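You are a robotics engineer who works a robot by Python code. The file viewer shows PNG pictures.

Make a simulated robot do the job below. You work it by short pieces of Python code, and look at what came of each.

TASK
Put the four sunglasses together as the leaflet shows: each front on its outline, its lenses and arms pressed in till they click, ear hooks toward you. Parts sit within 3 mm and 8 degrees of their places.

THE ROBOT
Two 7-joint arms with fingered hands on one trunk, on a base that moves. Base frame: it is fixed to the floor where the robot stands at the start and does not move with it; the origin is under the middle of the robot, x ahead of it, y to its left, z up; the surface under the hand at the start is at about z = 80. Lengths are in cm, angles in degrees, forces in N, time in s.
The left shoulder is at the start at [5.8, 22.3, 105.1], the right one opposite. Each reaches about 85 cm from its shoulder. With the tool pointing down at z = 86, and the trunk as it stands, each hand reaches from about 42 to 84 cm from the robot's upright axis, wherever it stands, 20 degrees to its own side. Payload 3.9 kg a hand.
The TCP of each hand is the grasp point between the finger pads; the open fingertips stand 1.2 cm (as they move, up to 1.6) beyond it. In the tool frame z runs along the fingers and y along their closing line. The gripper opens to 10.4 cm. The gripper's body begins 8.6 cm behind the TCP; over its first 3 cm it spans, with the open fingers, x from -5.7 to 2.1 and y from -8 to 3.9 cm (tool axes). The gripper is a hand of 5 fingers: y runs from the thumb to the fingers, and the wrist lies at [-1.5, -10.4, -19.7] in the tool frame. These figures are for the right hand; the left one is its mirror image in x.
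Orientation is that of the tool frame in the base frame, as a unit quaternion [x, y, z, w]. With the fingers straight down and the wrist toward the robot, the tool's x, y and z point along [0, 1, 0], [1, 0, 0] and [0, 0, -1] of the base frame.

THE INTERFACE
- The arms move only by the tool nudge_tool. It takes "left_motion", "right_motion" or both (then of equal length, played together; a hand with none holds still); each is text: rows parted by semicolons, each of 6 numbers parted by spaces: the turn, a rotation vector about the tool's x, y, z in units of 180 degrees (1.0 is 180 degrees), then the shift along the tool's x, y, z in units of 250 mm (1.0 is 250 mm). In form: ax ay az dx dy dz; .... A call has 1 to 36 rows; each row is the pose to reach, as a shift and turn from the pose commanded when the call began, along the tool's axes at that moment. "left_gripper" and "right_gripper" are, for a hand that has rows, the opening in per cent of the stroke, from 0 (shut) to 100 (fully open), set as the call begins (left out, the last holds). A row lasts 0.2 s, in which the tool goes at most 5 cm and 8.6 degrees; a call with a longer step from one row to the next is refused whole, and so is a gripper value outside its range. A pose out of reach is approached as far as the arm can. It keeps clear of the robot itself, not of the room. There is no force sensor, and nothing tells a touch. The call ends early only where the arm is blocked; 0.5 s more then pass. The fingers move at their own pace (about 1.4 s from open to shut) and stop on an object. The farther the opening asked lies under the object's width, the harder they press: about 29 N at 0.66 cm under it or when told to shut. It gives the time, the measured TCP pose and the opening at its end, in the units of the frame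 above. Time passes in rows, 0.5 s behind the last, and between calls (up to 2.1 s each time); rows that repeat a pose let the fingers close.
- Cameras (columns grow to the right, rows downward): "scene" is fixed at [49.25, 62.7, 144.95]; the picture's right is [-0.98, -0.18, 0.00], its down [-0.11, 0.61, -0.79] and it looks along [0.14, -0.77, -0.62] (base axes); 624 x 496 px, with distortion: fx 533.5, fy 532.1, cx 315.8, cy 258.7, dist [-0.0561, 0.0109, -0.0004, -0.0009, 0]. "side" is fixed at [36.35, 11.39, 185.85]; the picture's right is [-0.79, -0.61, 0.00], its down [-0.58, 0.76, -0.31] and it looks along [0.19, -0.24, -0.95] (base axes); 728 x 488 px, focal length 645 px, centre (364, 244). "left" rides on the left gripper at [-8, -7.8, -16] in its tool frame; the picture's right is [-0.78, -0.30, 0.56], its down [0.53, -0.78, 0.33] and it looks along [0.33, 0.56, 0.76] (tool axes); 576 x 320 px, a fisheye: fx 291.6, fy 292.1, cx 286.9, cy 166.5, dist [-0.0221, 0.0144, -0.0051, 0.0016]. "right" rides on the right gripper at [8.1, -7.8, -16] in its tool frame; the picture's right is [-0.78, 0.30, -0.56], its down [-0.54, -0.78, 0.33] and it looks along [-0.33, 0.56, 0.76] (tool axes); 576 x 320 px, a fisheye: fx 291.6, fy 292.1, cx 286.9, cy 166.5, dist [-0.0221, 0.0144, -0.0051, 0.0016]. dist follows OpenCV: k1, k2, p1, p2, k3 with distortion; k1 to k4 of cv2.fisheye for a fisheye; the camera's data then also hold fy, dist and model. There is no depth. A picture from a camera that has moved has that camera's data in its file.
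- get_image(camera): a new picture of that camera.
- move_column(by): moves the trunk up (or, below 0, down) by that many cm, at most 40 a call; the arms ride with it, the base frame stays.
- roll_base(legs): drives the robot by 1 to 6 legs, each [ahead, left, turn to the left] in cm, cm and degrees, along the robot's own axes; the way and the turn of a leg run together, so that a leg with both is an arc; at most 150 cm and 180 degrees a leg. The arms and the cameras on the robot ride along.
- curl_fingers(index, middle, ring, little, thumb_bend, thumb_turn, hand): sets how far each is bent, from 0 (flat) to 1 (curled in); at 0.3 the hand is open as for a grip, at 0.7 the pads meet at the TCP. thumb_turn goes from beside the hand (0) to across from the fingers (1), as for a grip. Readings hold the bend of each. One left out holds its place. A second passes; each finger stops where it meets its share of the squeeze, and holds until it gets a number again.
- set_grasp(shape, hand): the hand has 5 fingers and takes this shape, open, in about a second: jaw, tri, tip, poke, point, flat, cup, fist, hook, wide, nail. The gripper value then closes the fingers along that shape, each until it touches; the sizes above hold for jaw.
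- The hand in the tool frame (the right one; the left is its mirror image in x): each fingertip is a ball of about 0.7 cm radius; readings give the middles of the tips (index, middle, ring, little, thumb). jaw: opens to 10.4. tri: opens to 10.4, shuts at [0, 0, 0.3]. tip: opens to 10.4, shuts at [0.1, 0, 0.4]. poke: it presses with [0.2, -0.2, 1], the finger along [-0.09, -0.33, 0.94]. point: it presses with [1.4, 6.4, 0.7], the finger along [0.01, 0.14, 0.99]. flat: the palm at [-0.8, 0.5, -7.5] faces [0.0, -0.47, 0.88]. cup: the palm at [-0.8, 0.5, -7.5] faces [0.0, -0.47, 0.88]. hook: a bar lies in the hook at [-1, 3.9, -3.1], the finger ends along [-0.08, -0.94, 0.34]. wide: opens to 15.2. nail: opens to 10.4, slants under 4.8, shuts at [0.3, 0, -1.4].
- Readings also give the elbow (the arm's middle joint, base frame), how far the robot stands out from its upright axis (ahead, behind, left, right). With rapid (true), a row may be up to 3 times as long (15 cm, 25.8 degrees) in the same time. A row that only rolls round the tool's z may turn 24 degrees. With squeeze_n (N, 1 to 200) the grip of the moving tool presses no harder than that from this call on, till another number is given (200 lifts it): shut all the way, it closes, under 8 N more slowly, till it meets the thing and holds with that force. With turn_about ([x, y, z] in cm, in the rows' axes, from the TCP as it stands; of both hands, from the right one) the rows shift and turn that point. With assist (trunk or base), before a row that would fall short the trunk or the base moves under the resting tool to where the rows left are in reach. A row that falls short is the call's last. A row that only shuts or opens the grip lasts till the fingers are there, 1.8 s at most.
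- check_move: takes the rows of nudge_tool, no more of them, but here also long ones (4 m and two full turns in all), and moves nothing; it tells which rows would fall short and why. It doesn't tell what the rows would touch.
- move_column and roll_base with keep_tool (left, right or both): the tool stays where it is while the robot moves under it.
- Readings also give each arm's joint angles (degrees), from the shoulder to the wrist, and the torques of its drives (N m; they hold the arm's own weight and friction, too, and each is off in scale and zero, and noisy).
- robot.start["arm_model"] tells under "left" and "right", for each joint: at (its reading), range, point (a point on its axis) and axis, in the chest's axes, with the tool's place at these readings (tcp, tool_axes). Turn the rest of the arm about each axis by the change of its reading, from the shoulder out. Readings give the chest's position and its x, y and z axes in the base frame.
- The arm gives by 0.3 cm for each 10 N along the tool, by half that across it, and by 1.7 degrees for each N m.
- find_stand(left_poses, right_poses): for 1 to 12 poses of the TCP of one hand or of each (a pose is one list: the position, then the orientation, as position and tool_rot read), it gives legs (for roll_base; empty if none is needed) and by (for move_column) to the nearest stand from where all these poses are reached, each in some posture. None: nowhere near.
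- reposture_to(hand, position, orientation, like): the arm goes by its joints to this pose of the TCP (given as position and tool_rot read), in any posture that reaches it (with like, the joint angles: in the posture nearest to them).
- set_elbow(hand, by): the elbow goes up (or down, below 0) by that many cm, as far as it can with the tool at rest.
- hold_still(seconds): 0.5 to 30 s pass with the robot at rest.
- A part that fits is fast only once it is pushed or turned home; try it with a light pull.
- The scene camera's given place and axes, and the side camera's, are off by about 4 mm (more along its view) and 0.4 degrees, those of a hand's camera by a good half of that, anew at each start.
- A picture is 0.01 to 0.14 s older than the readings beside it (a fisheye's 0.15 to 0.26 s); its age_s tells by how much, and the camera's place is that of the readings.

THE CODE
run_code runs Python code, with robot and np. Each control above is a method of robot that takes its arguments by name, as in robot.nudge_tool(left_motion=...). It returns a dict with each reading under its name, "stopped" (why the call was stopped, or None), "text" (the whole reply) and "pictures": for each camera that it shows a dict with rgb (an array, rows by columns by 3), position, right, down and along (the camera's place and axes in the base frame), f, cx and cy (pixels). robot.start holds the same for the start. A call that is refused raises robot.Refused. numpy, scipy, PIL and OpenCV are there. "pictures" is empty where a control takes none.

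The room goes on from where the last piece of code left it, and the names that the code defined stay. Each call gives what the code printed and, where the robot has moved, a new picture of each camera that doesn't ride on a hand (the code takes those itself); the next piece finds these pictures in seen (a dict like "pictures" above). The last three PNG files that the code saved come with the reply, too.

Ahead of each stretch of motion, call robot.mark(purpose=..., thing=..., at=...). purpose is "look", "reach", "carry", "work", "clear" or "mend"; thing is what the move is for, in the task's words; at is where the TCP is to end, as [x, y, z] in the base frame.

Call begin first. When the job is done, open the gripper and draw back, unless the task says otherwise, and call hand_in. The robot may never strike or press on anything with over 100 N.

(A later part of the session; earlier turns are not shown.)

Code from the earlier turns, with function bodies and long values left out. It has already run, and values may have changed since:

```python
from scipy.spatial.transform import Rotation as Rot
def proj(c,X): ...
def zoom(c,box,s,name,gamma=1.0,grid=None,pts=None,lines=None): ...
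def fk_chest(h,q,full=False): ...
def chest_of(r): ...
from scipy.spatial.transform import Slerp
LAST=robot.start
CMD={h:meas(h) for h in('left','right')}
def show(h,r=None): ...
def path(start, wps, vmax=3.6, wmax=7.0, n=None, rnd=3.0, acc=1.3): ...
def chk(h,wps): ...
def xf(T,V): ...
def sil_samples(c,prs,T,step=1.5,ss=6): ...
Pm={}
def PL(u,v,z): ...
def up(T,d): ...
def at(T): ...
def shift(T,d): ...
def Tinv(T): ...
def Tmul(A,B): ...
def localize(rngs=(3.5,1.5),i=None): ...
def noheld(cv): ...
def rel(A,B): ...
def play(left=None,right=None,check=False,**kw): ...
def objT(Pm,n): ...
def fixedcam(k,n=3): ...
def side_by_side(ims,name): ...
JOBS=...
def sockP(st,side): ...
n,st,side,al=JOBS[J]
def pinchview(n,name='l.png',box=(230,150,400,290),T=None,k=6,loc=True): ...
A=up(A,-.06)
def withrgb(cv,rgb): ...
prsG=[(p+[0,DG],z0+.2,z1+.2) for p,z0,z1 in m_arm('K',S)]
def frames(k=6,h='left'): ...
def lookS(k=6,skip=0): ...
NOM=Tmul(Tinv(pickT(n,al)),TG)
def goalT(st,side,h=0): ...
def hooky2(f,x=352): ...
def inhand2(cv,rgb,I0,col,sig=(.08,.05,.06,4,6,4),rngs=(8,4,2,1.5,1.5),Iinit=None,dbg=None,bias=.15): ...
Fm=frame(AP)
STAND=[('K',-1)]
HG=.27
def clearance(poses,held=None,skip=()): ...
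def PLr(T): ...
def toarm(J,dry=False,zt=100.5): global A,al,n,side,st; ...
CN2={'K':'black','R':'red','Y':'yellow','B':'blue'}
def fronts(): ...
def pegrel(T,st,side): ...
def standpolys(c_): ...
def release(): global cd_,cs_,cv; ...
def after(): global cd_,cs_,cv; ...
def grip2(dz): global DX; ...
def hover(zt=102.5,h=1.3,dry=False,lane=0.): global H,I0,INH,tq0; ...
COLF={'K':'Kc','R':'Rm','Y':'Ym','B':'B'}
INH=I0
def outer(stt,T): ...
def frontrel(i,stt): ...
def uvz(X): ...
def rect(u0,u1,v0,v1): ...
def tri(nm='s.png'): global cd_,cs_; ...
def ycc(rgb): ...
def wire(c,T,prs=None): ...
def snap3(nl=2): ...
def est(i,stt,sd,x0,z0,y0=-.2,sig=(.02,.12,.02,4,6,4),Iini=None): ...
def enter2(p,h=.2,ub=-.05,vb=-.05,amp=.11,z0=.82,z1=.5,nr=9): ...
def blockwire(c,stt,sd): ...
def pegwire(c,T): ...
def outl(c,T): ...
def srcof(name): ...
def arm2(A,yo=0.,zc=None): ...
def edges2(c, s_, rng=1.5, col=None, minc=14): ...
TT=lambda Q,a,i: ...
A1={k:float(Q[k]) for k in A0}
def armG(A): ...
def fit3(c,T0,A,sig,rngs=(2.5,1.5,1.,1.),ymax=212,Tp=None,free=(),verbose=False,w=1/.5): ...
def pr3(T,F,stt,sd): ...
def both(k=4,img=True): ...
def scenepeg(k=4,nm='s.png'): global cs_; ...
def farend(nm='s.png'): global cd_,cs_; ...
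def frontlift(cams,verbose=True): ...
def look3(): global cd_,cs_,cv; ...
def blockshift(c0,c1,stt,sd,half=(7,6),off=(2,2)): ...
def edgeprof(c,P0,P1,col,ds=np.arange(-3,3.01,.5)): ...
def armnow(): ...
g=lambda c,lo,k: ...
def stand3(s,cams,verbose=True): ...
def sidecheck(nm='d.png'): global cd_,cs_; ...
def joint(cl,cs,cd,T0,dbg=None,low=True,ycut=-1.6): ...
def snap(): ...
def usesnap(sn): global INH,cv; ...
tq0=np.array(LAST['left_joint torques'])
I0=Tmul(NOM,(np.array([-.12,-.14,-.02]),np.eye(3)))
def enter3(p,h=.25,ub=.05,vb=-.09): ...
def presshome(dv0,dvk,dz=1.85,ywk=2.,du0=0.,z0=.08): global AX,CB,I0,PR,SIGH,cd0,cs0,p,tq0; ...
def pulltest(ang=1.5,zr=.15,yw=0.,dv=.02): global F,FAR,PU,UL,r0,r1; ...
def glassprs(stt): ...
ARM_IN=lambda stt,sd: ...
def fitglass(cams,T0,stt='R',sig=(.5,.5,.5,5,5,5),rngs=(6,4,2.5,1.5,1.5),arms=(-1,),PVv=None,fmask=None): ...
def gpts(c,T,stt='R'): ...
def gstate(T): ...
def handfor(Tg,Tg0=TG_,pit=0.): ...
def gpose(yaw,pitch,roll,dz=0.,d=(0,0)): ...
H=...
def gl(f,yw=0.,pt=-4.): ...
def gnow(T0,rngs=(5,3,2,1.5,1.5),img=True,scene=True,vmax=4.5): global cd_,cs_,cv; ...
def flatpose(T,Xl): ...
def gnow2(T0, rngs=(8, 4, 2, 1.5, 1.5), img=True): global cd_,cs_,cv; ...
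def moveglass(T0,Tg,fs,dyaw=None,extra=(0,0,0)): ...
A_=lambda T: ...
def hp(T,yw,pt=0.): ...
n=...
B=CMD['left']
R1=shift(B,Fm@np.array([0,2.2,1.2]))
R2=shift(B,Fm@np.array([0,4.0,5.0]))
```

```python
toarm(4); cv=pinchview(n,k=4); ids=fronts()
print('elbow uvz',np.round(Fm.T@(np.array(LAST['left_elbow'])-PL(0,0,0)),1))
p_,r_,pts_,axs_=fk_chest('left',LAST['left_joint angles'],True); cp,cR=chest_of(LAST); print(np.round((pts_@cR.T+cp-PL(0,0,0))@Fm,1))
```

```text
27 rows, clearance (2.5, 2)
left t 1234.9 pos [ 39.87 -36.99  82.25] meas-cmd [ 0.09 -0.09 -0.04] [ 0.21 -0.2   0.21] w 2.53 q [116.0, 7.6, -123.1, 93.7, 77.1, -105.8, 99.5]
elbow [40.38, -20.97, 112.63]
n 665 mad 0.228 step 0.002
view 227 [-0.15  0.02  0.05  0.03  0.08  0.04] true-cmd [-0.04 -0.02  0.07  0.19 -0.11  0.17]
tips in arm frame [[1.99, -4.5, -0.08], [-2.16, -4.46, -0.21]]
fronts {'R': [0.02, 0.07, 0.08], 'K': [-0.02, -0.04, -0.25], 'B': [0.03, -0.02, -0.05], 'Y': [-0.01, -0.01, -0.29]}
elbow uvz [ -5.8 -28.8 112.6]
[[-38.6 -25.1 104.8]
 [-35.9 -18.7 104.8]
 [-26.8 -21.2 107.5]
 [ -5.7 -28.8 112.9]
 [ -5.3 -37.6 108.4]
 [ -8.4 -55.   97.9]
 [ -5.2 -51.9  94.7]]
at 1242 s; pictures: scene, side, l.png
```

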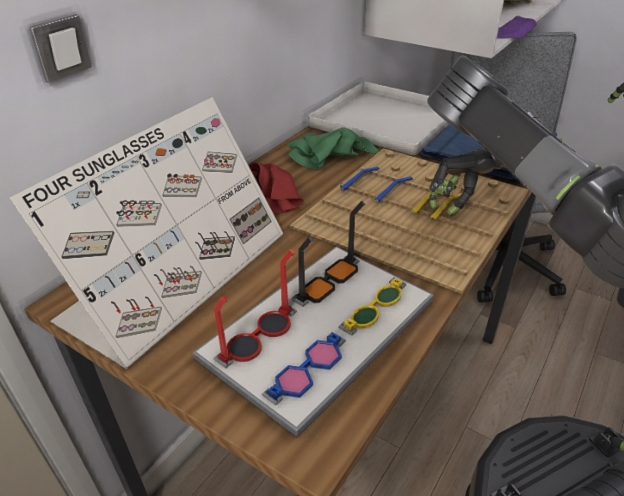

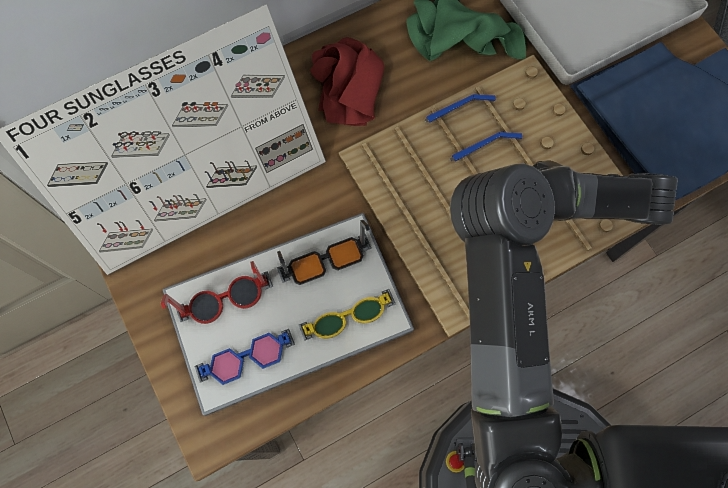

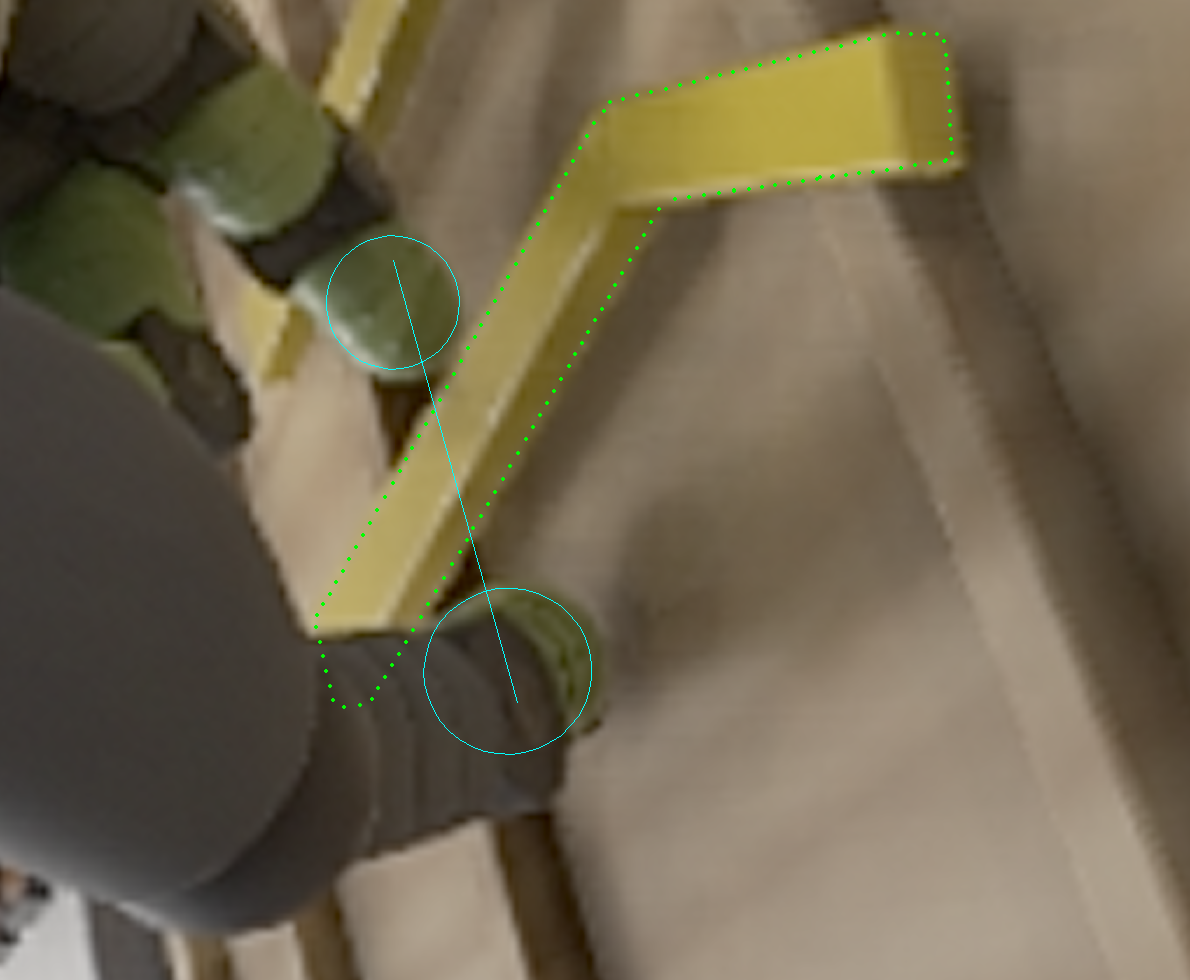

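```python
print(srcof('rectify_')); print(srcof('blockwire')); print(srcof('sockP')); print(srcof('pegrel')); print(srcof('pr3')); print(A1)
cs_=fixedcam('scene',6); cd_=fixedcam('side',6)
for s in STAND: stand3(s,[cs_,cd_])
ims=[]
for c in (cd_,cs_):
  row=[]
  for s in [('Y',-1),('Y',1),('B',-1),('B',1)]:
    q=proj(c,sockP(*s)[None])[0]; x,y=int(q[0]),int(q[1]); row.append(zoom(c,(x-10,y-10,x+11,y+11),17,None,.7,lines=blockwire(c,*s)))
  side_by_side(row,'s_%s.png'%c['name'])
```

```text
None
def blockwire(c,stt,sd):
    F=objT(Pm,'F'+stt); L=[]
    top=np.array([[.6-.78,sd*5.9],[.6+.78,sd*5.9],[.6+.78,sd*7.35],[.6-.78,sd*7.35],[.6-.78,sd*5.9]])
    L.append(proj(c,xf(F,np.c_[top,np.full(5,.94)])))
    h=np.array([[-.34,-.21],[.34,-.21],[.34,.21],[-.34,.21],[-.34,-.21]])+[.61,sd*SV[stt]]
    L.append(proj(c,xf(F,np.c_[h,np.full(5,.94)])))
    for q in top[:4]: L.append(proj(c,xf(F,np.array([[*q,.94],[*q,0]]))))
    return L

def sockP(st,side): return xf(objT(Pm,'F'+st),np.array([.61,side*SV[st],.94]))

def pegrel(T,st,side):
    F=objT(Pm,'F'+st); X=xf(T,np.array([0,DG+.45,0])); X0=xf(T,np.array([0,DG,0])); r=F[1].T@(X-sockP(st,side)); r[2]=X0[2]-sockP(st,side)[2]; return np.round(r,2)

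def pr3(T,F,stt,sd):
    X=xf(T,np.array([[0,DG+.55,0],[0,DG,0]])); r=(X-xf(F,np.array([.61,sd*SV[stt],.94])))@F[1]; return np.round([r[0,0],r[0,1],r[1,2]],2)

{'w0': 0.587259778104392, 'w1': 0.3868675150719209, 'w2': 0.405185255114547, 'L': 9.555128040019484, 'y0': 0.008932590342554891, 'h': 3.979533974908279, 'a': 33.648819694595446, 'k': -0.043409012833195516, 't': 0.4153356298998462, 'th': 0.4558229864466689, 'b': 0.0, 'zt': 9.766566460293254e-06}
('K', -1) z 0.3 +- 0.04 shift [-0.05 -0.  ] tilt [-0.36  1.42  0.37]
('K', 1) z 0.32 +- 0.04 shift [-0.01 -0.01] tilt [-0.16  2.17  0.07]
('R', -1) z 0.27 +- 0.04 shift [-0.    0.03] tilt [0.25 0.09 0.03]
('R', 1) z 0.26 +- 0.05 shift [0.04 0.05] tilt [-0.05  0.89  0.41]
at 1250 s; pictures: s_side.png, s_scene.png
```

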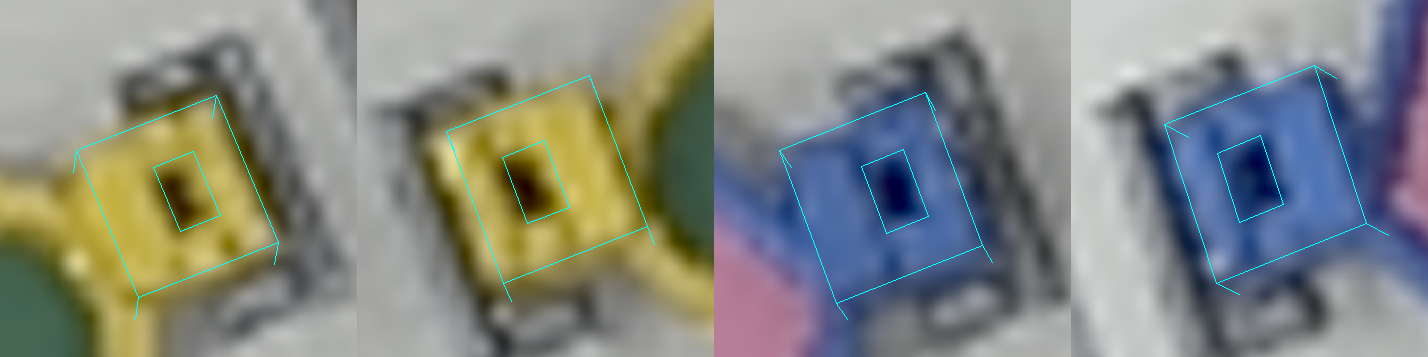

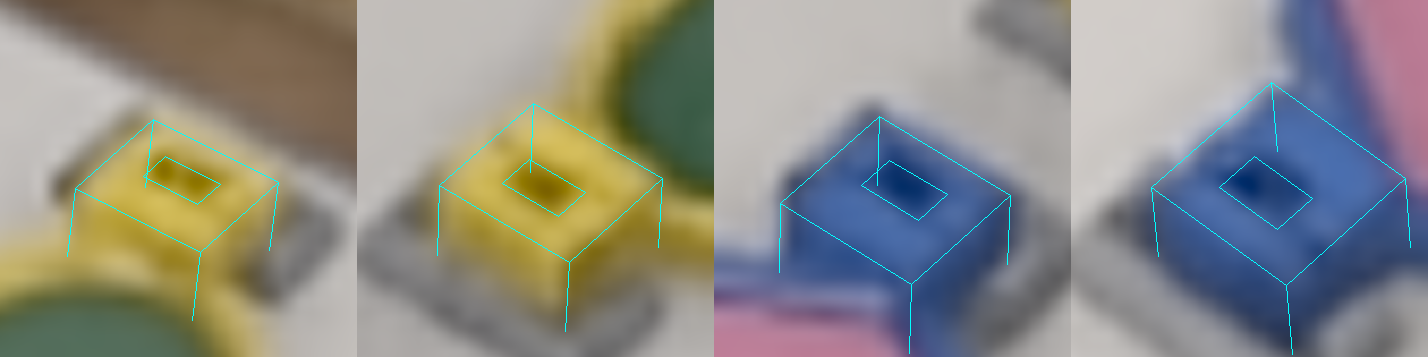

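```python
I=grip2(-.04); SIGH=(.06,.06,.04,4,6,4); hover(zt=93,h=1.25,dry=True)
```

```text
n 480 mad 0.15 step 0.002
view 230 [-0.07  0.01  0.02  0.02  0.03  0.07] true-cmd [ 0.04 -0.02  0.04  0.16 -0.18  0.2 ]
w 0.53 tips [[0.69, 0.02, -0.04], [-1.29, 0.08, 0.11]]
in hand [-0.29 -0.04  0.01  0.22  1.2  -2.14]
20 rows, clearance (1.6, 14)
left hand would fall short: row 13 (row 13: joint 4 at its end (1 is at the shoulder); short by 2.0 cm and 7.0 degrees; another posture of the arm reaches the last pose; with assist the robot looks for a place from which the rows are in reach)
left fingertips at the last pose, as now bent (base frame): [[48.9, -10.7, 88.5], [50.7, -5.4, 91.7], [51.3, -3.9, 90.8], [51.7, -2.9, 90.2], [47.2, -9.7, 88.5]]
at 1258 s; pictures: scene, side, l.png
```

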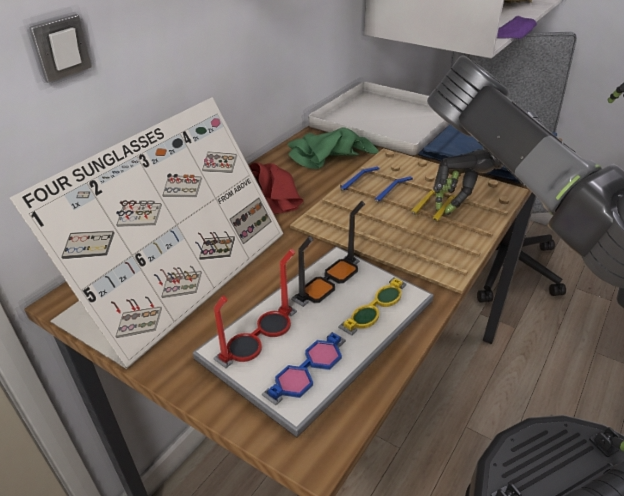

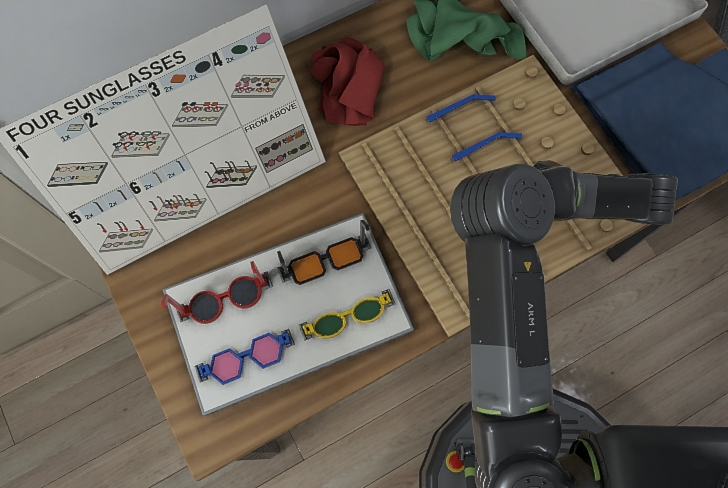

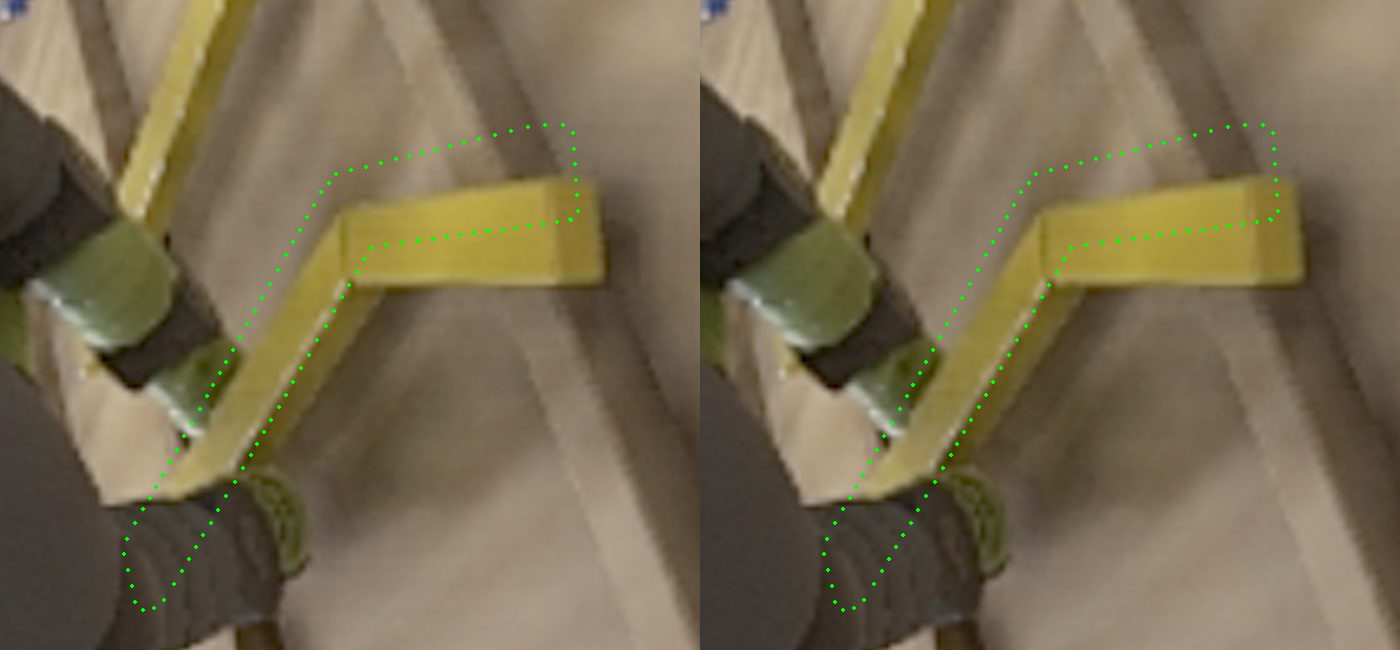

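```python
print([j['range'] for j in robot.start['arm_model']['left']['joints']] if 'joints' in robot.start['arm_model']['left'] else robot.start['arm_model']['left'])
for n_ in ['ik','ikE','ikw']: print(srcof(n_))
cp,cR=chest_of(LAST); p_,r_,pts_,axs_=fk_chest('left',LAST['left_joint angles'],True); SH=(pts_@cR.T+cp)[1]
def wr(T): return xf(T,np.array([1.5,-10.4,-19.7]))
C=CMD['left']; print('now',np.linalg.norm(wr(C)-SH),'goal',np.linalg.norm(wr(H)-SH),PLr((wr(H),0)))
def carrypath(mids,H,C=None,**kw):
    C=C or CMD['left']; sl=Slerp([0,1],Rot.from_matrix([C[1],H[1]])); Rr=lambda t:sl(t).as_matrix()
    w=[up(C,3)]+[(PL(u,v,z),Rr(t)) for u,v,z,t in mids]+[up(H,3.5),H]
    return path(C,w,vmax=3.4,wmax=6.5,rnd=2.2,acc=.8)
for mids in ([(-1.5,-29,93,.5)],[(2,-33,92,.7),(-3,-22,93,.93)],[(3,-31,93,.6),(-1,-24,93,.9)],[(2,-30,96,.6),(-3,-22,96,.9)]):
    p=carrypath(mids,H); print(mids,len(p),clearance(p,INH),np.round([np.linalg.norm(wr(T)-SH) for T in p]).astype(int).tolist())
```

```text
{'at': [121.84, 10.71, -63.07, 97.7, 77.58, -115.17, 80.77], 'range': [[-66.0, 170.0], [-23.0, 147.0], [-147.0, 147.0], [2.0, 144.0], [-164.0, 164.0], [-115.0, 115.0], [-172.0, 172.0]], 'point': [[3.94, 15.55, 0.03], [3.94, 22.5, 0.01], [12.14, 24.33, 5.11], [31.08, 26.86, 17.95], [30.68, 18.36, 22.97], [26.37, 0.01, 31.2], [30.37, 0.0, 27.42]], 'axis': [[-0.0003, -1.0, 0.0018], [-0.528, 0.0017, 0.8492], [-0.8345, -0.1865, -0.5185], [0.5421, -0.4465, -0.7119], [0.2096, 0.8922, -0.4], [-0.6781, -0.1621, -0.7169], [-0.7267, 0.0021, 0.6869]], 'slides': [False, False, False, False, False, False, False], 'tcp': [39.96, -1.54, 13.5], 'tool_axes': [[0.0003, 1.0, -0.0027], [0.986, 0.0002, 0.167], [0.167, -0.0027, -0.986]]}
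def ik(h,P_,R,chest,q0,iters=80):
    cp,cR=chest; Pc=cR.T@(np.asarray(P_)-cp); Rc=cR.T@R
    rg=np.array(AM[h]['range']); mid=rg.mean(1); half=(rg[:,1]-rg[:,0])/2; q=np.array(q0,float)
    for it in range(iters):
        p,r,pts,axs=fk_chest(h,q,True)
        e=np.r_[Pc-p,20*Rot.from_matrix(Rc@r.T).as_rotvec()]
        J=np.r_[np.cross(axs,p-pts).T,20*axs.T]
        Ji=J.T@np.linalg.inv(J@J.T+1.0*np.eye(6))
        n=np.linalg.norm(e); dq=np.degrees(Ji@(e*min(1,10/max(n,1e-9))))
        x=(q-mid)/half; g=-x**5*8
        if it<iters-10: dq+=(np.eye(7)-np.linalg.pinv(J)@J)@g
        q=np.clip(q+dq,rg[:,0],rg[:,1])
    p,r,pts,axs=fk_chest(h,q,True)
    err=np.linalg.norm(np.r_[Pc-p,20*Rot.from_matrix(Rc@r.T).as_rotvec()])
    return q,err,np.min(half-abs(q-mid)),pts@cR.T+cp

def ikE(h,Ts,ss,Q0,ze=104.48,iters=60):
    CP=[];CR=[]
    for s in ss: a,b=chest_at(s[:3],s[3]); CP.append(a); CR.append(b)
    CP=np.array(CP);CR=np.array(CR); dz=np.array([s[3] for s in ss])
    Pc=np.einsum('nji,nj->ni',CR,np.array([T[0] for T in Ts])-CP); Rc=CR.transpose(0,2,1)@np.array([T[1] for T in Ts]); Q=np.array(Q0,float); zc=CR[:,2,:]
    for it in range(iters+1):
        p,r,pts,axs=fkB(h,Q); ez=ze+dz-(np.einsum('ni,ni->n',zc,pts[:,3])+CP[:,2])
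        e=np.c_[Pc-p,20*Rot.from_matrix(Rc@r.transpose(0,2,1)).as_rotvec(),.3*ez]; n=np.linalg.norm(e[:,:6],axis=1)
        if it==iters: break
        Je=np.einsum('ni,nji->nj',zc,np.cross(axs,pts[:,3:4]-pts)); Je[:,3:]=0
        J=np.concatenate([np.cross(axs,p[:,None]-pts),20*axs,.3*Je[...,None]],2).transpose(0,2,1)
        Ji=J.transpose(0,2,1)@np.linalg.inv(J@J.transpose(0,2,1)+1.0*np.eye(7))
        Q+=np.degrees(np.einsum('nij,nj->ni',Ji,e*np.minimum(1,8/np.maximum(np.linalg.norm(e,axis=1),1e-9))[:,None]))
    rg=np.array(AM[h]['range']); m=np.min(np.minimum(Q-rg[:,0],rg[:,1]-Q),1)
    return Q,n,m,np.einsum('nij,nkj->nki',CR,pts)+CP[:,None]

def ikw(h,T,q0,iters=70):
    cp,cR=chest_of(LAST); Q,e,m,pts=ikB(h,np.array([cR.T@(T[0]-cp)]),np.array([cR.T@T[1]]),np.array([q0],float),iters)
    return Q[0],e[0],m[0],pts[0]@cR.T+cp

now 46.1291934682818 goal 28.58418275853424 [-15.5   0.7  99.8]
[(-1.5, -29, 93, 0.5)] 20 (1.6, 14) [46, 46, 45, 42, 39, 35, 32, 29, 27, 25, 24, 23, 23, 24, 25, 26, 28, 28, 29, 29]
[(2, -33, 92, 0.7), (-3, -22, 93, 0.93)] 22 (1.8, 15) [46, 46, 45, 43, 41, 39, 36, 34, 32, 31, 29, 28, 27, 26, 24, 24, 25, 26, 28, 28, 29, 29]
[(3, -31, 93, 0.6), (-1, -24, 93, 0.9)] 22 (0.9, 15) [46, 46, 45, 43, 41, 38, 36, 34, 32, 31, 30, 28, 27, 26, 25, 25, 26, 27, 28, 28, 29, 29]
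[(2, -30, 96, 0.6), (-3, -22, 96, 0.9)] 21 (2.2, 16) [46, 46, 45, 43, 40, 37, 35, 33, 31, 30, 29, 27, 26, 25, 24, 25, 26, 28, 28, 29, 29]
at 1258 s; pictures: none, as the robot has not moved
```

```python
import itertools
res=[]
rs=np.random.RandomState(0)
def plen(p): return sum(np.linalg.norm(a[0]-b[0]) for a,b in zip(p[:-1],p[1:]))
for k in range(700):
    mids=[(rs.uniform(-3,3),rs.uniform(-34,-24),rs.uniform(94,103),rs.uniform(.25,.7)),(rs.uniform(-5,-1),rs.uniform(-20,-14),rs.uniform(95,103),rs.uniform(.55,.95))]
    p=carrypath(mids,H); d=min(np.linalg.norm(wr(T)-SH) for T in p)
    if d<26.5: continue
    cl=clearance(p,INH)[0]
    if cl<1.8: continue
    res.append((plen(p),len(p),round(d,1),cl,np.round(mids,2).tolist()))
res.sort(); 
for r in res[:8]: print(r)
```

```text
(np.float64(41.41598720930979), 20, np.float64(26.6), 1.8, [[1.76, -27.4, 99.22, 0.6], [-1.22, -19.78, 96.18, 0.85]])
(np.float64(43.05871394974951), 22, np.float64(26.7), 2.4, [[1.31, -25.98, 94.24, 0.57], [-1.7, -15.52, 99.1, 0.73]])
(np.float64(43.15519172832687), 22, np.float64(26.5), 1.8, [[-0.79, -26.57, 100.57, 0.39], [-1.46, -19.16, 97.92, 0.8]])
(np.float64(43.180952927423974), 24, np.float64(26.6), 1.9, [[2.3, -25.47, 97.21, 0.59], [-1.05, -16.84, 98.77, 0.56]])
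(np.float64(43.20020657812832), 23, np.float64(27.3), 2.3, [[1.72, -24.89, 94.28, 0.32], [-1.17, -16.44, 99.41, 0.88]])
(np.float64(43.28174513024616), 23, np.float64(27.0), 2.4, [[1.3, -30.09, 94.86, 0.31], [-1.1, -19.69, 100.69, 0.93]])
(np.float64(43.28496513895938), 22, np.float64(26.8), 2.7, [[1.19, -24.3, 95.58, 0.34], [-2.23, -15.33, 98.92, 0.79]])
(np.float64(43.33124404264543), 21, np.float64(27.5), 1.9, [[1.85, -24.69, 96.61, 0.43], [-1.4, -14.99, 98.19, 0.74]])
at 1258 s; pictures: none, as the robot has not moved
```

```python
def hover2(mids,h=1.25,minc=1.5):
    global I0,INH,tq0,H
    I0=Tmul(NOM,(np.array([DX,-.04,.0]),Rot.from_rotvec(np.radians([-.3,-1.5,0])).as_matrix())); INH=I0
    H=Tmul(goalT(st,side,h),Tinv(INH)); H=shift(H,[0,.05,.05])
    p=carrypath(mids,H); cl=clearance(p,INH); print(len(p),'rows, clearance',cl,'wrist',round(min(np.linalg.norm(wr(T)-SH) for T in p),1))
    assert cl[0]>minc
    robot.mark(purpose='carry',thing=CN2[st]+' arm',at=at(up(H,-h+HG))); play(left=p+[p[-1]]*min(5,36-len(p)),check=True); show('left'); print('elbow',PLr((np.array(LAST['left_elbow']),0))); tq0=np.array(LAST['left_joint torques'])
hover2([(1.8,-26.5,97,.47),(-1.6,-17,98.5,.8)]); p=both()
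```

```text
20 rows, clearance (2.0, 14) wrist 27.2
left t 1265.2 pos [ 48.65 -10.03  88.64] meas-cmd [ 0.16 -0.06 -0.08] [ 0.01 -0.25 -0.25] w 0.52 q [137.7, 137.0, -115.2, 133.2, 94.6, -53.4, 38.8]
elbow [-42.8  10.   90.2]
n 450 mad 0.236 step 0.001
view 231 [-0.01  0.04  0.02  0.09  0.01 -0.05] true-cmd [ 0.2   0.02 -0.07  0.03 -0.32 -0.27]
hook [169.3, 164.8, 164.8, 164.8] inh [-0.29 -0.03 -0.06 -0.52 -2.96  2.1 ] PEG u,v / shoulder z [-0.03  0.1   1.22] tilt [-0.   -1.2   1.84] F [-0. -0. -0.]
new [0.09 0.03 1.2 ] [-0.27  0.01  1.41] front [ 0.04  0.09 -0.  ]
at 1268 s; pictures: scene, side, l.png
```

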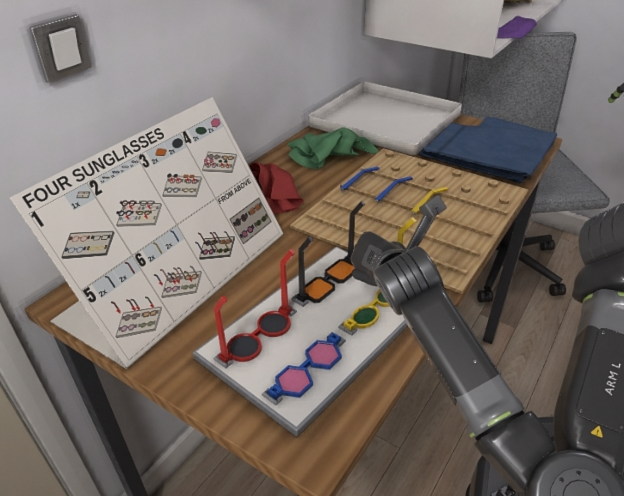

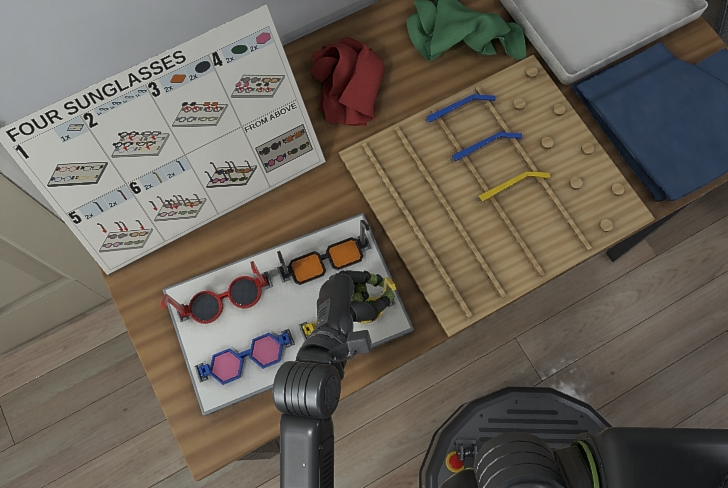

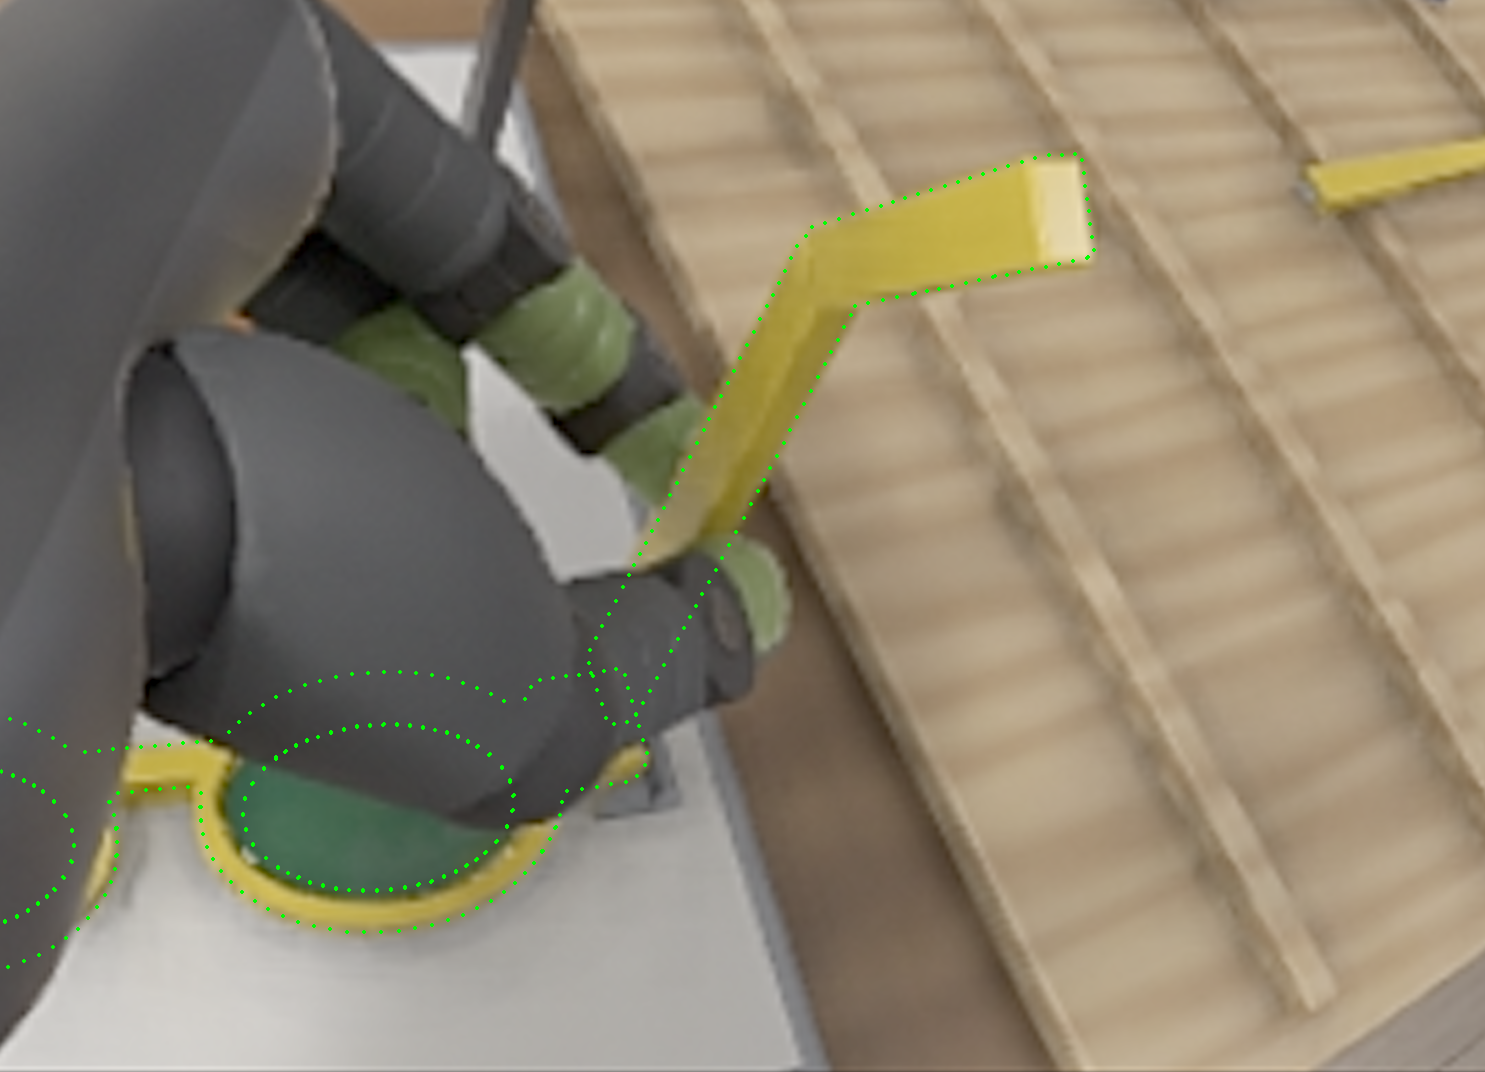

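```python
sn=snap(); Tj=joint(*sn,dbg='s.png',low=False)
print(srcof('frontrel')); print(srcof('fit3')); print(srcof('inhand2'))
```

```text
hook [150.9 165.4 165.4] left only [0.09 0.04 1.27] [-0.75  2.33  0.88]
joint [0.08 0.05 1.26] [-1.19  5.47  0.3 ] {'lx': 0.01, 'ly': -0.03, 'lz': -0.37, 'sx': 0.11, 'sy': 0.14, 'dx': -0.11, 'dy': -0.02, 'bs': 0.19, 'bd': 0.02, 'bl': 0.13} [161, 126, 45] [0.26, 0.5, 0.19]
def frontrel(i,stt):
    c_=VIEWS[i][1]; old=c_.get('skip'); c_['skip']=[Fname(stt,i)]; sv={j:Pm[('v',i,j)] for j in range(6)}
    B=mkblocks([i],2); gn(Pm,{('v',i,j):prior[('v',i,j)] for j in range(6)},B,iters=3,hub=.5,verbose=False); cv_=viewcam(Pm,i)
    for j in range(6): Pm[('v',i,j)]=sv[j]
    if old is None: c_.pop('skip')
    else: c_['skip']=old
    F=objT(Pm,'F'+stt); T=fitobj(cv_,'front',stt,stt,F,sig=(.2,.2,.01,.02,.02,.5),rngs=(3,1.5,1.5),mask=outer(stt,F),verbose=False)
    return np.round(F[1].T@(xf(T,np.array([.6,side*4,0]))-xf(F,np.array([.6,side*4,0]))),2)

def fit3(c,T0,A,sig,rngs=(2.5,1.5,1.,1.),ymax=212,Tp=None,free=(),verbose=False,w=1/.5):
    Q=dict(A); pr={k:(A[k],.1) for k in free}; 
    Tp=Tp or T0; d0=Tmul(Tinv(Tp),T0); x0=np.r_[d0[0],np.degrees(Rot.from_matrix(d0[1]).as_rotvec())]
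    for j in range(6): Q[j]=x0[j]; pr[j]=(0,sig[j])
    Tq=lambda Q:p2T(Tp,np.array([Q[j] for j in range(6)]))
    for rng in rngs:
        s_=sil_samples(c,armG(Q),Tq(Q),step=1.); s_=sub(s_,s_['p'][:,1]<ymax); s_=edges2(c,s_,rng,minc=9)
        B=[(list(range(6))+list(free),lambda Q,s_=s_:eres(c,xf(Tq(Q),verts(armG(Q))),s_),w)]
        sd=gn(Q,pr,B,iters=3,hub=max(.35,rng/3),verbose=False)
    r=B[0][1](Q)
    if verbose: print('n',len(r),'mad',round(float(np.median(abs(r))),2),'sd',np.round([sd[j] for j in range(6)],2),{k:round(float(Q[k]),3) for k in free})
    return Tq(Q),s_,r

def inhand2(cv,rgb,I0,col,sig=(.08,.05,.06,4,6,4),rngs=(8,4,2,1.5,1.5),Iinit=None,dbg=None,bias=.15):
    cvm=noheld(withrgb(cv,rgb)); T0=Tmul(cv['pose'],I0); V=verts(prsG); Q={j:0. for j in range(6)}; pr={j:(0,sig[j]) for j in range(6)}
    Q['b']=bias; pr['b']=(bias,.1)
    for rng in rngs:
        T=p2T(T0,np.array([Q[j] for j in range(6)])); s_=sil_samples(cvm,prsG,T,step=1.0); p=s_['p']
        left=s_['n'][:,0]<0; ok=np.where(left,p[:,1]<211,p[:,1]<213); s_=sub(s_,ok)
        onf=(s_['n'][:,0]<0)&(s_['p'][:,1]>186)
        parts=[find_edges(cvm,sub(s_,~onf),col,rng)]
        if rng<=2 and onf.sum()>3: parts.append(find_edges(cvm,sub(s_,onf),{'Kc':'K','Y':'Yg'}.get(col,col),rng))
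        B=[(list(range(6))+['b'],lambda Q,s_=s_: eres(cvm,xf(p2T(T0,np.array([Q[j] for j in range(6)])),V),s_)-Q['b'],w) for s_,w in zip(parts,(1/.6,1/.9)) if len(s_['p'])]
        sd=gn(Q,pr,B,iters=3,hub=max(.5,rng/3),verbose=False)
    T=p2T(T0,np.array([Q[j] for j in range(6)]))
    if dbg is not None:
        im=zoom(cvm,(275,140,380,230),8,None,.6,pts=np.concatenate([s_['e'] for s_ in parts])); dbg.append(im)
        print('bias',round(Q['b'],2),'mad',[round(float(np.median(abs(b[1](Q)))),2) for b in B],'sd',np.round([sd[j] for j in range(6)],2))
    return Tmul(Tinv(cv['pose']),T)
at 1289 s; pictures: s.png
```

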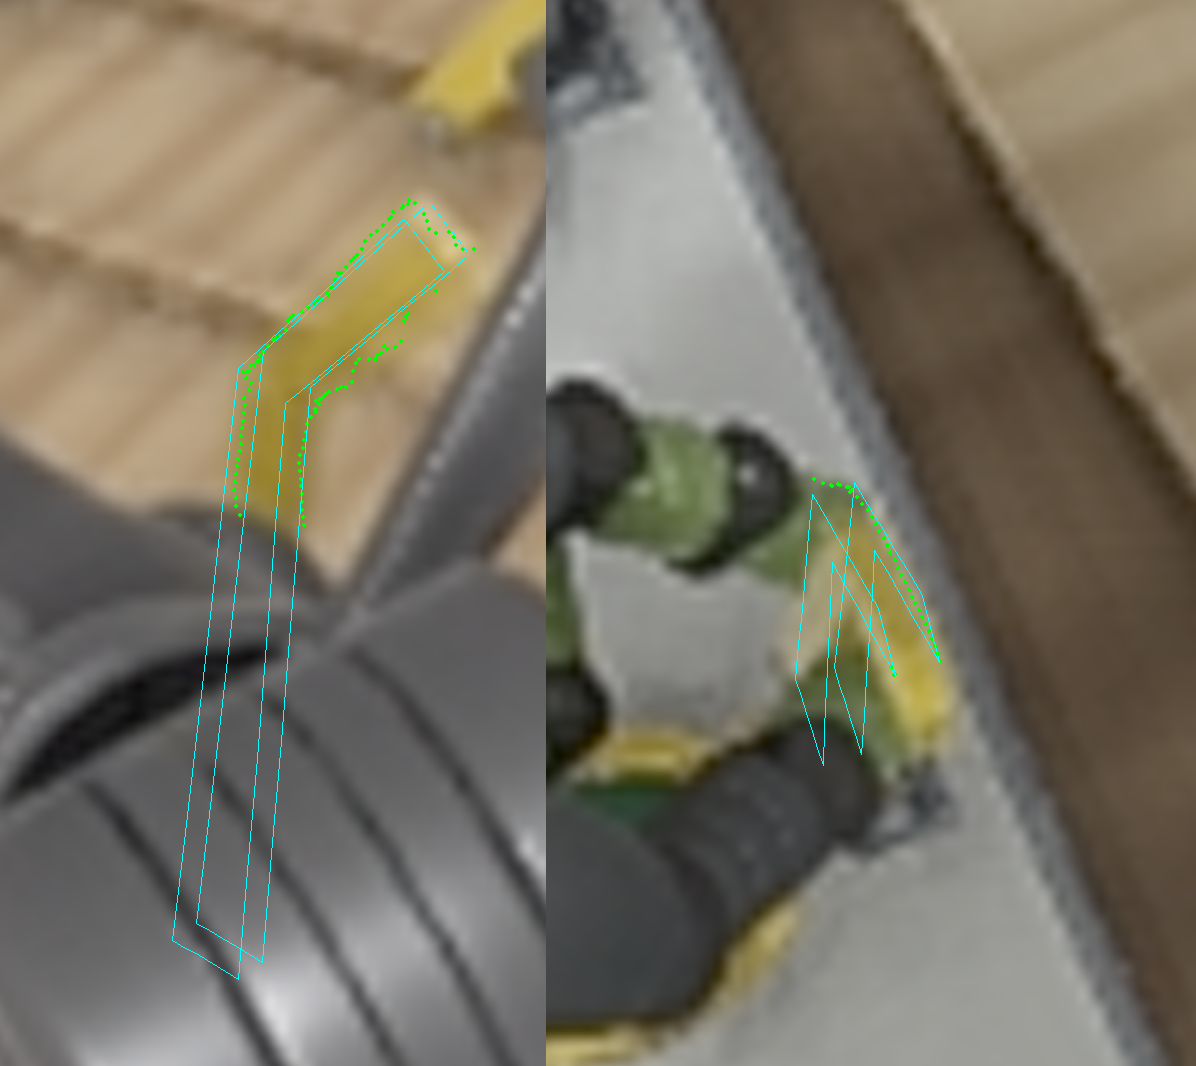

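```python
fr=frames(10); print([round(hooky2(f),1) for f in fr], LAST['left_gripper_width'])
q=sil_samples(cv,prsG,Tmul(cv['pose'],INH),step=3)['p']
ims=[zoom(withrgb(cv,f['rgb']),(280,135,385,245),3,None,.6,pts=q) for f in fr]
from PIL import Image
W=ims[0].size[0]; Hh=ims[0].size[1]; o=Image.new('RGB',(W*5,Hh*2))
for i,im in enumerate(ims): o.paste(im,((i%5)*W,(i//5)*Hh))
o.save('l.png'); print(srcof('frames'))
```

```text
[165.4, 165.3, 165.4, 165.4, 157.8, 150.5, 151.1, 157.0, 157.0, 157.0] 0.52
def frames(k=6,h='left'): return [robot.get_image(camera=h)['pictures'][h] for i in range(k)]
at 1296 s; pictures: l.png
```

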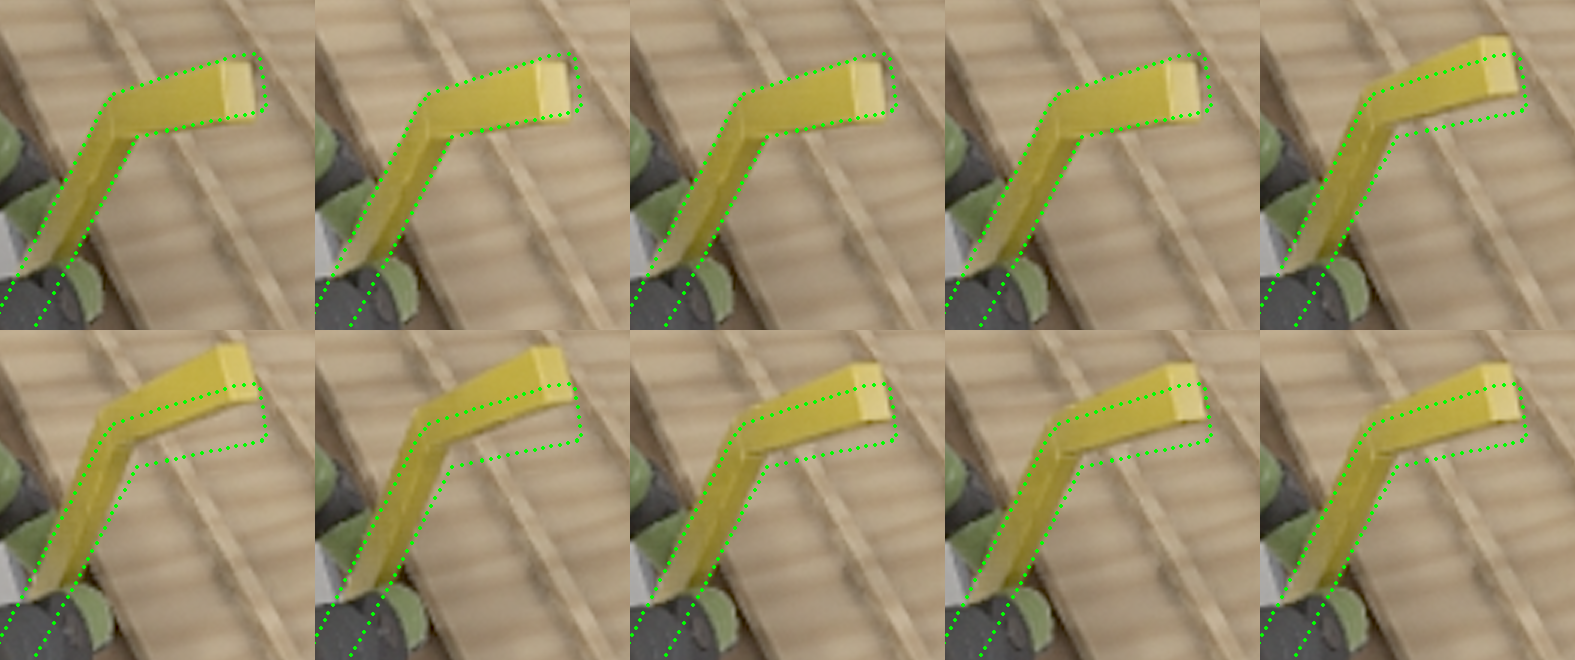

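```python
def states(fr):
    out=[]; hy=[hooky2(f) for f in fr]; i=0
    while i<len(fr):
        j=i
        while j+1<len(fr) and abs(hy[j+1]-hy[i])<.8: j+=1
        rgb=np.mean([f['rgb'] for f in fr[i:j+1]],0); cl=noheld(withrgb(cv,rgb))
        I=inhand2(cv,rgb,(I0[0],INH[1]),COLF[st],sig=SIGH,rngs=(14,12,8,4,2,1.5,1.5)); T=Tmul(cv['pose'],I)
        T3,s_,r=fit3(cl,T,A1,(.1,.1,.06,6,8,6))
        print(round(hy[i],1),j-i+1,'inh',rel(I,NOM),'left',pegrel(T,st,side),rel(T,goalT(st,side))[3:],'new',pr3(T3,objT(Pm,'F'+st),st,side),rel(T3,goalT(st,side))[3:],round(float(np.median(abs(r))),2))
        out.append((hy[i],rgb,I,T,T3)); i=j+1
    return out
ss=states(fr); ss+=states(frames(8))
```

```text
165.4 4 inh [-0.26 -0.1  -0.1  -1.67  0.31  1.12] left [ 0.08 -0.04  1.28] [-1.16  2.08  0.89] new [ 0.14 -0.1   1.25] [-1.4   2.68  0.79] 0.27
157.8 1 inh [-0.3  -0.09 -0.14 -1.83 -3.53  4.17] left [-0.21 -0.09  1.29] [-1.28 -1.77  3.93] new [-0.21 -0.06  1.34] [-1.32 -0.02  3.65] 0.26
150.5 2 inh [-0.33 -0.1  -0.16 -1.8  -6.67  6.81] left [-0.46 -0.13  1.32] [-1.22 -4.93  6.55] new [-0.34 -0.18  1.38] [-1.85 -3.72  5.59] 0.26
157.0 3 inh [-0.29 -0.09 -0.14 -1.67 -4.83  4.46] left [-0.23 -0.08  1.29] [-1.12 -3.07  4.21] new [-0.2  -0.05  1.36] [-1.29 -1.14  3.74] 0.29
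166.9 2 inh [-0.24 -0.08 -0.08 -1.2   2.04  0.5 ] left [0.16 0.02 1.27] [-0.7   3.82  0.27] new [ 0.38 -0.09  1.29] [-1.06  5.38 -0.66] 0.35
159.0 6 inh [-0.29 -0.05 -0.07 -0.81 -0.12  3.63] left [-0.15  0.08  1.24] [-0.26  1.64  3.38] new [-0.12  0.1   1.28] [-0.28  3.15  3.1 ] 0.19
at 1301 s; pictures: none, as the robot has not moved
```

```python
robot.mark(purpose='carry',thing=CN2[st]+' arm',at=at(up(CMD['left'],-1.0)))
C0=CMD['left']; play(left=[shift(C0,Fm@np.array([.12,0,-.27])*f) for f in(.5,1,1)],squeeze_n=5); show('left')
import time
c,fr=lookS(10,0); c['held']=[(prsG,INH)]; c['discs']=standpolys(c); cv=localize()
print([round(hooky2(f),1) for f in fr]); t0=time.time(); ss=states(fr); print(time.time()-t0)
```

```text
left t 1302.9 pos [ 48.69 -10.07  88.43] meas-cmd [ 0.09 -0.04 -0.02] [ 0.01 -0.25 -0.25] w 0.45 q [133.8, 135.7, -115.0, 133.0, 95.6, -49.6, 38.1]
n 443 mad 0.232 step 0.001
view 232 [ 0.06  0.03  0.05  0.09 -0.   -0.06] true-cmd [ 0.14  0.01 -0.    0.04 -0.3  -0.27]
[152.6, 151.9, 151.9, 151.9, 151.9, 160.3, 160.3, 185.8, 175.1, 174.7]
152.6 5 inh [-0.35 -0.02 -0.03  0.31 -0.6   6.49] left [-0.38  0.18  1.03] [0.9  1.14 6.26] new [-0.31  0.19  1.09] [0.75 2.16 5.75] 0.19
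160.3 2 inh [-0.31  0.01 -0.02  0.44  2.22  3.55] left [-0.09  0.2   0.99] [0.99 3.97 3.32] new [0.03 0.2  1.05] [0.78 5.47 2.52] 0.24
185.8 1 inh [-0.37 -0.   -0.01 -1.11  0.37 -4.52] left [0.54 0.05 1.  ] [-0.69  2.16 -4.73] new [0.5  0.15 0.86] [ 0.08  3.19 -4.03] 0.18
175.1 2 inh [-0.32 -0.08 -0.02 -0.83  1.51 -1.7 ] left [0.35 0.07 1.07] [-0.36  3.29 -1.91] new [0.21 0.15 0.98] [ 0.07  3.85 -0.85] 0.29
1.5477535724639893
at 1309 s; pictures: scene, side
```

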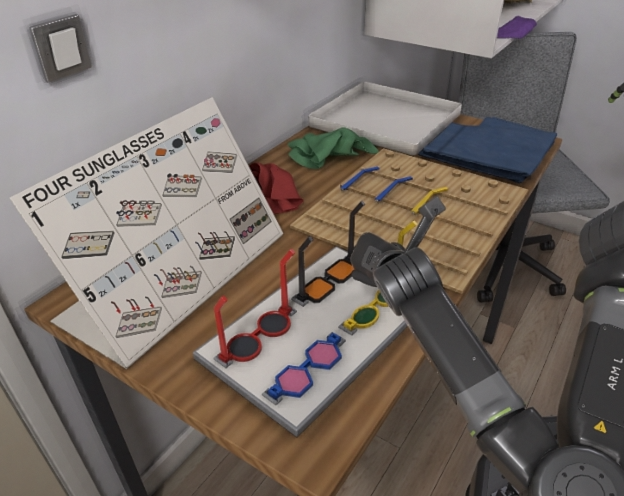

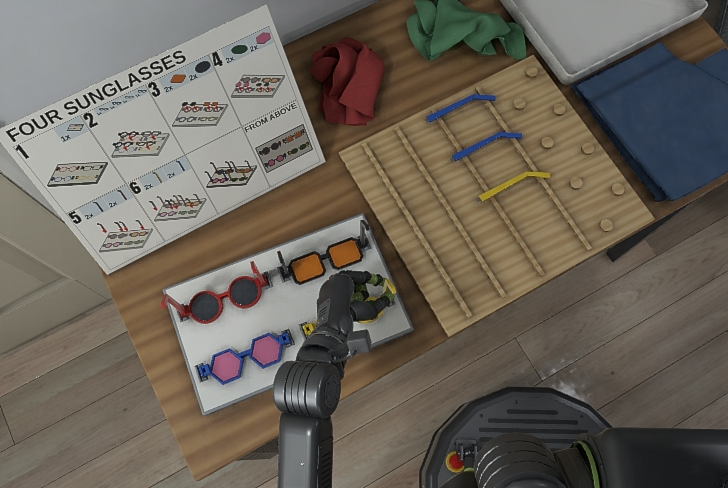

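```python
play(left=[CMD['left']],squeeze_n=18); show('left')
c,fr=lookS(10,0); c['held']=[(prsG,INH)]; c['discs']=standpolys(c); cv=localize()
print([round(hooky2(f),1) for f in fr]); t0=time.time(); ss=states(fr); print(time.time()-t0)
```

```text
left t 1311.3 pos [ 48.68 -10.06  88.43] meas-cmd [ 0.08 -0.03 -0.02] [ 0.01 -0.25 -0.25] w 0.25 q [133.9, 135.7, -115.0, 133.0, 95.6, -49.6, 38.1]
n 447 mad 0.238 step 0.001
view 233 [ 0.06  0.03  0.05  0.09 -0.   -0.05] true-cmd [ 0.14  0.01 -0.    0.04 -0.3  -0.27]
[175.6, 167.1, 166.7, 166.8, 166.8, 166.7, 166.7, 166.7, 166.7, 166.7]
175.6 1 inh [-0.28 -0.06 -0.01 -1.27  2.61 -2.11] left [0.42 0.03 1.05] [-0.81  4.39 -2.31] new [0.47 0.03 0.99] [-0.61  5.06 -2.23] 0.3
167.1 9 inh [-0.29 -0.02 -0.06 -1.56 -1.01  1.21] left [ 0.12 -0.02  1.  ] [-1.06  0.76  1.  ] new [ 0.25 -0.04  0.94] [-0.79  2.46  0.74] 0.33
0.8372783660888672
at 1317 s; pictures: scene, side
```

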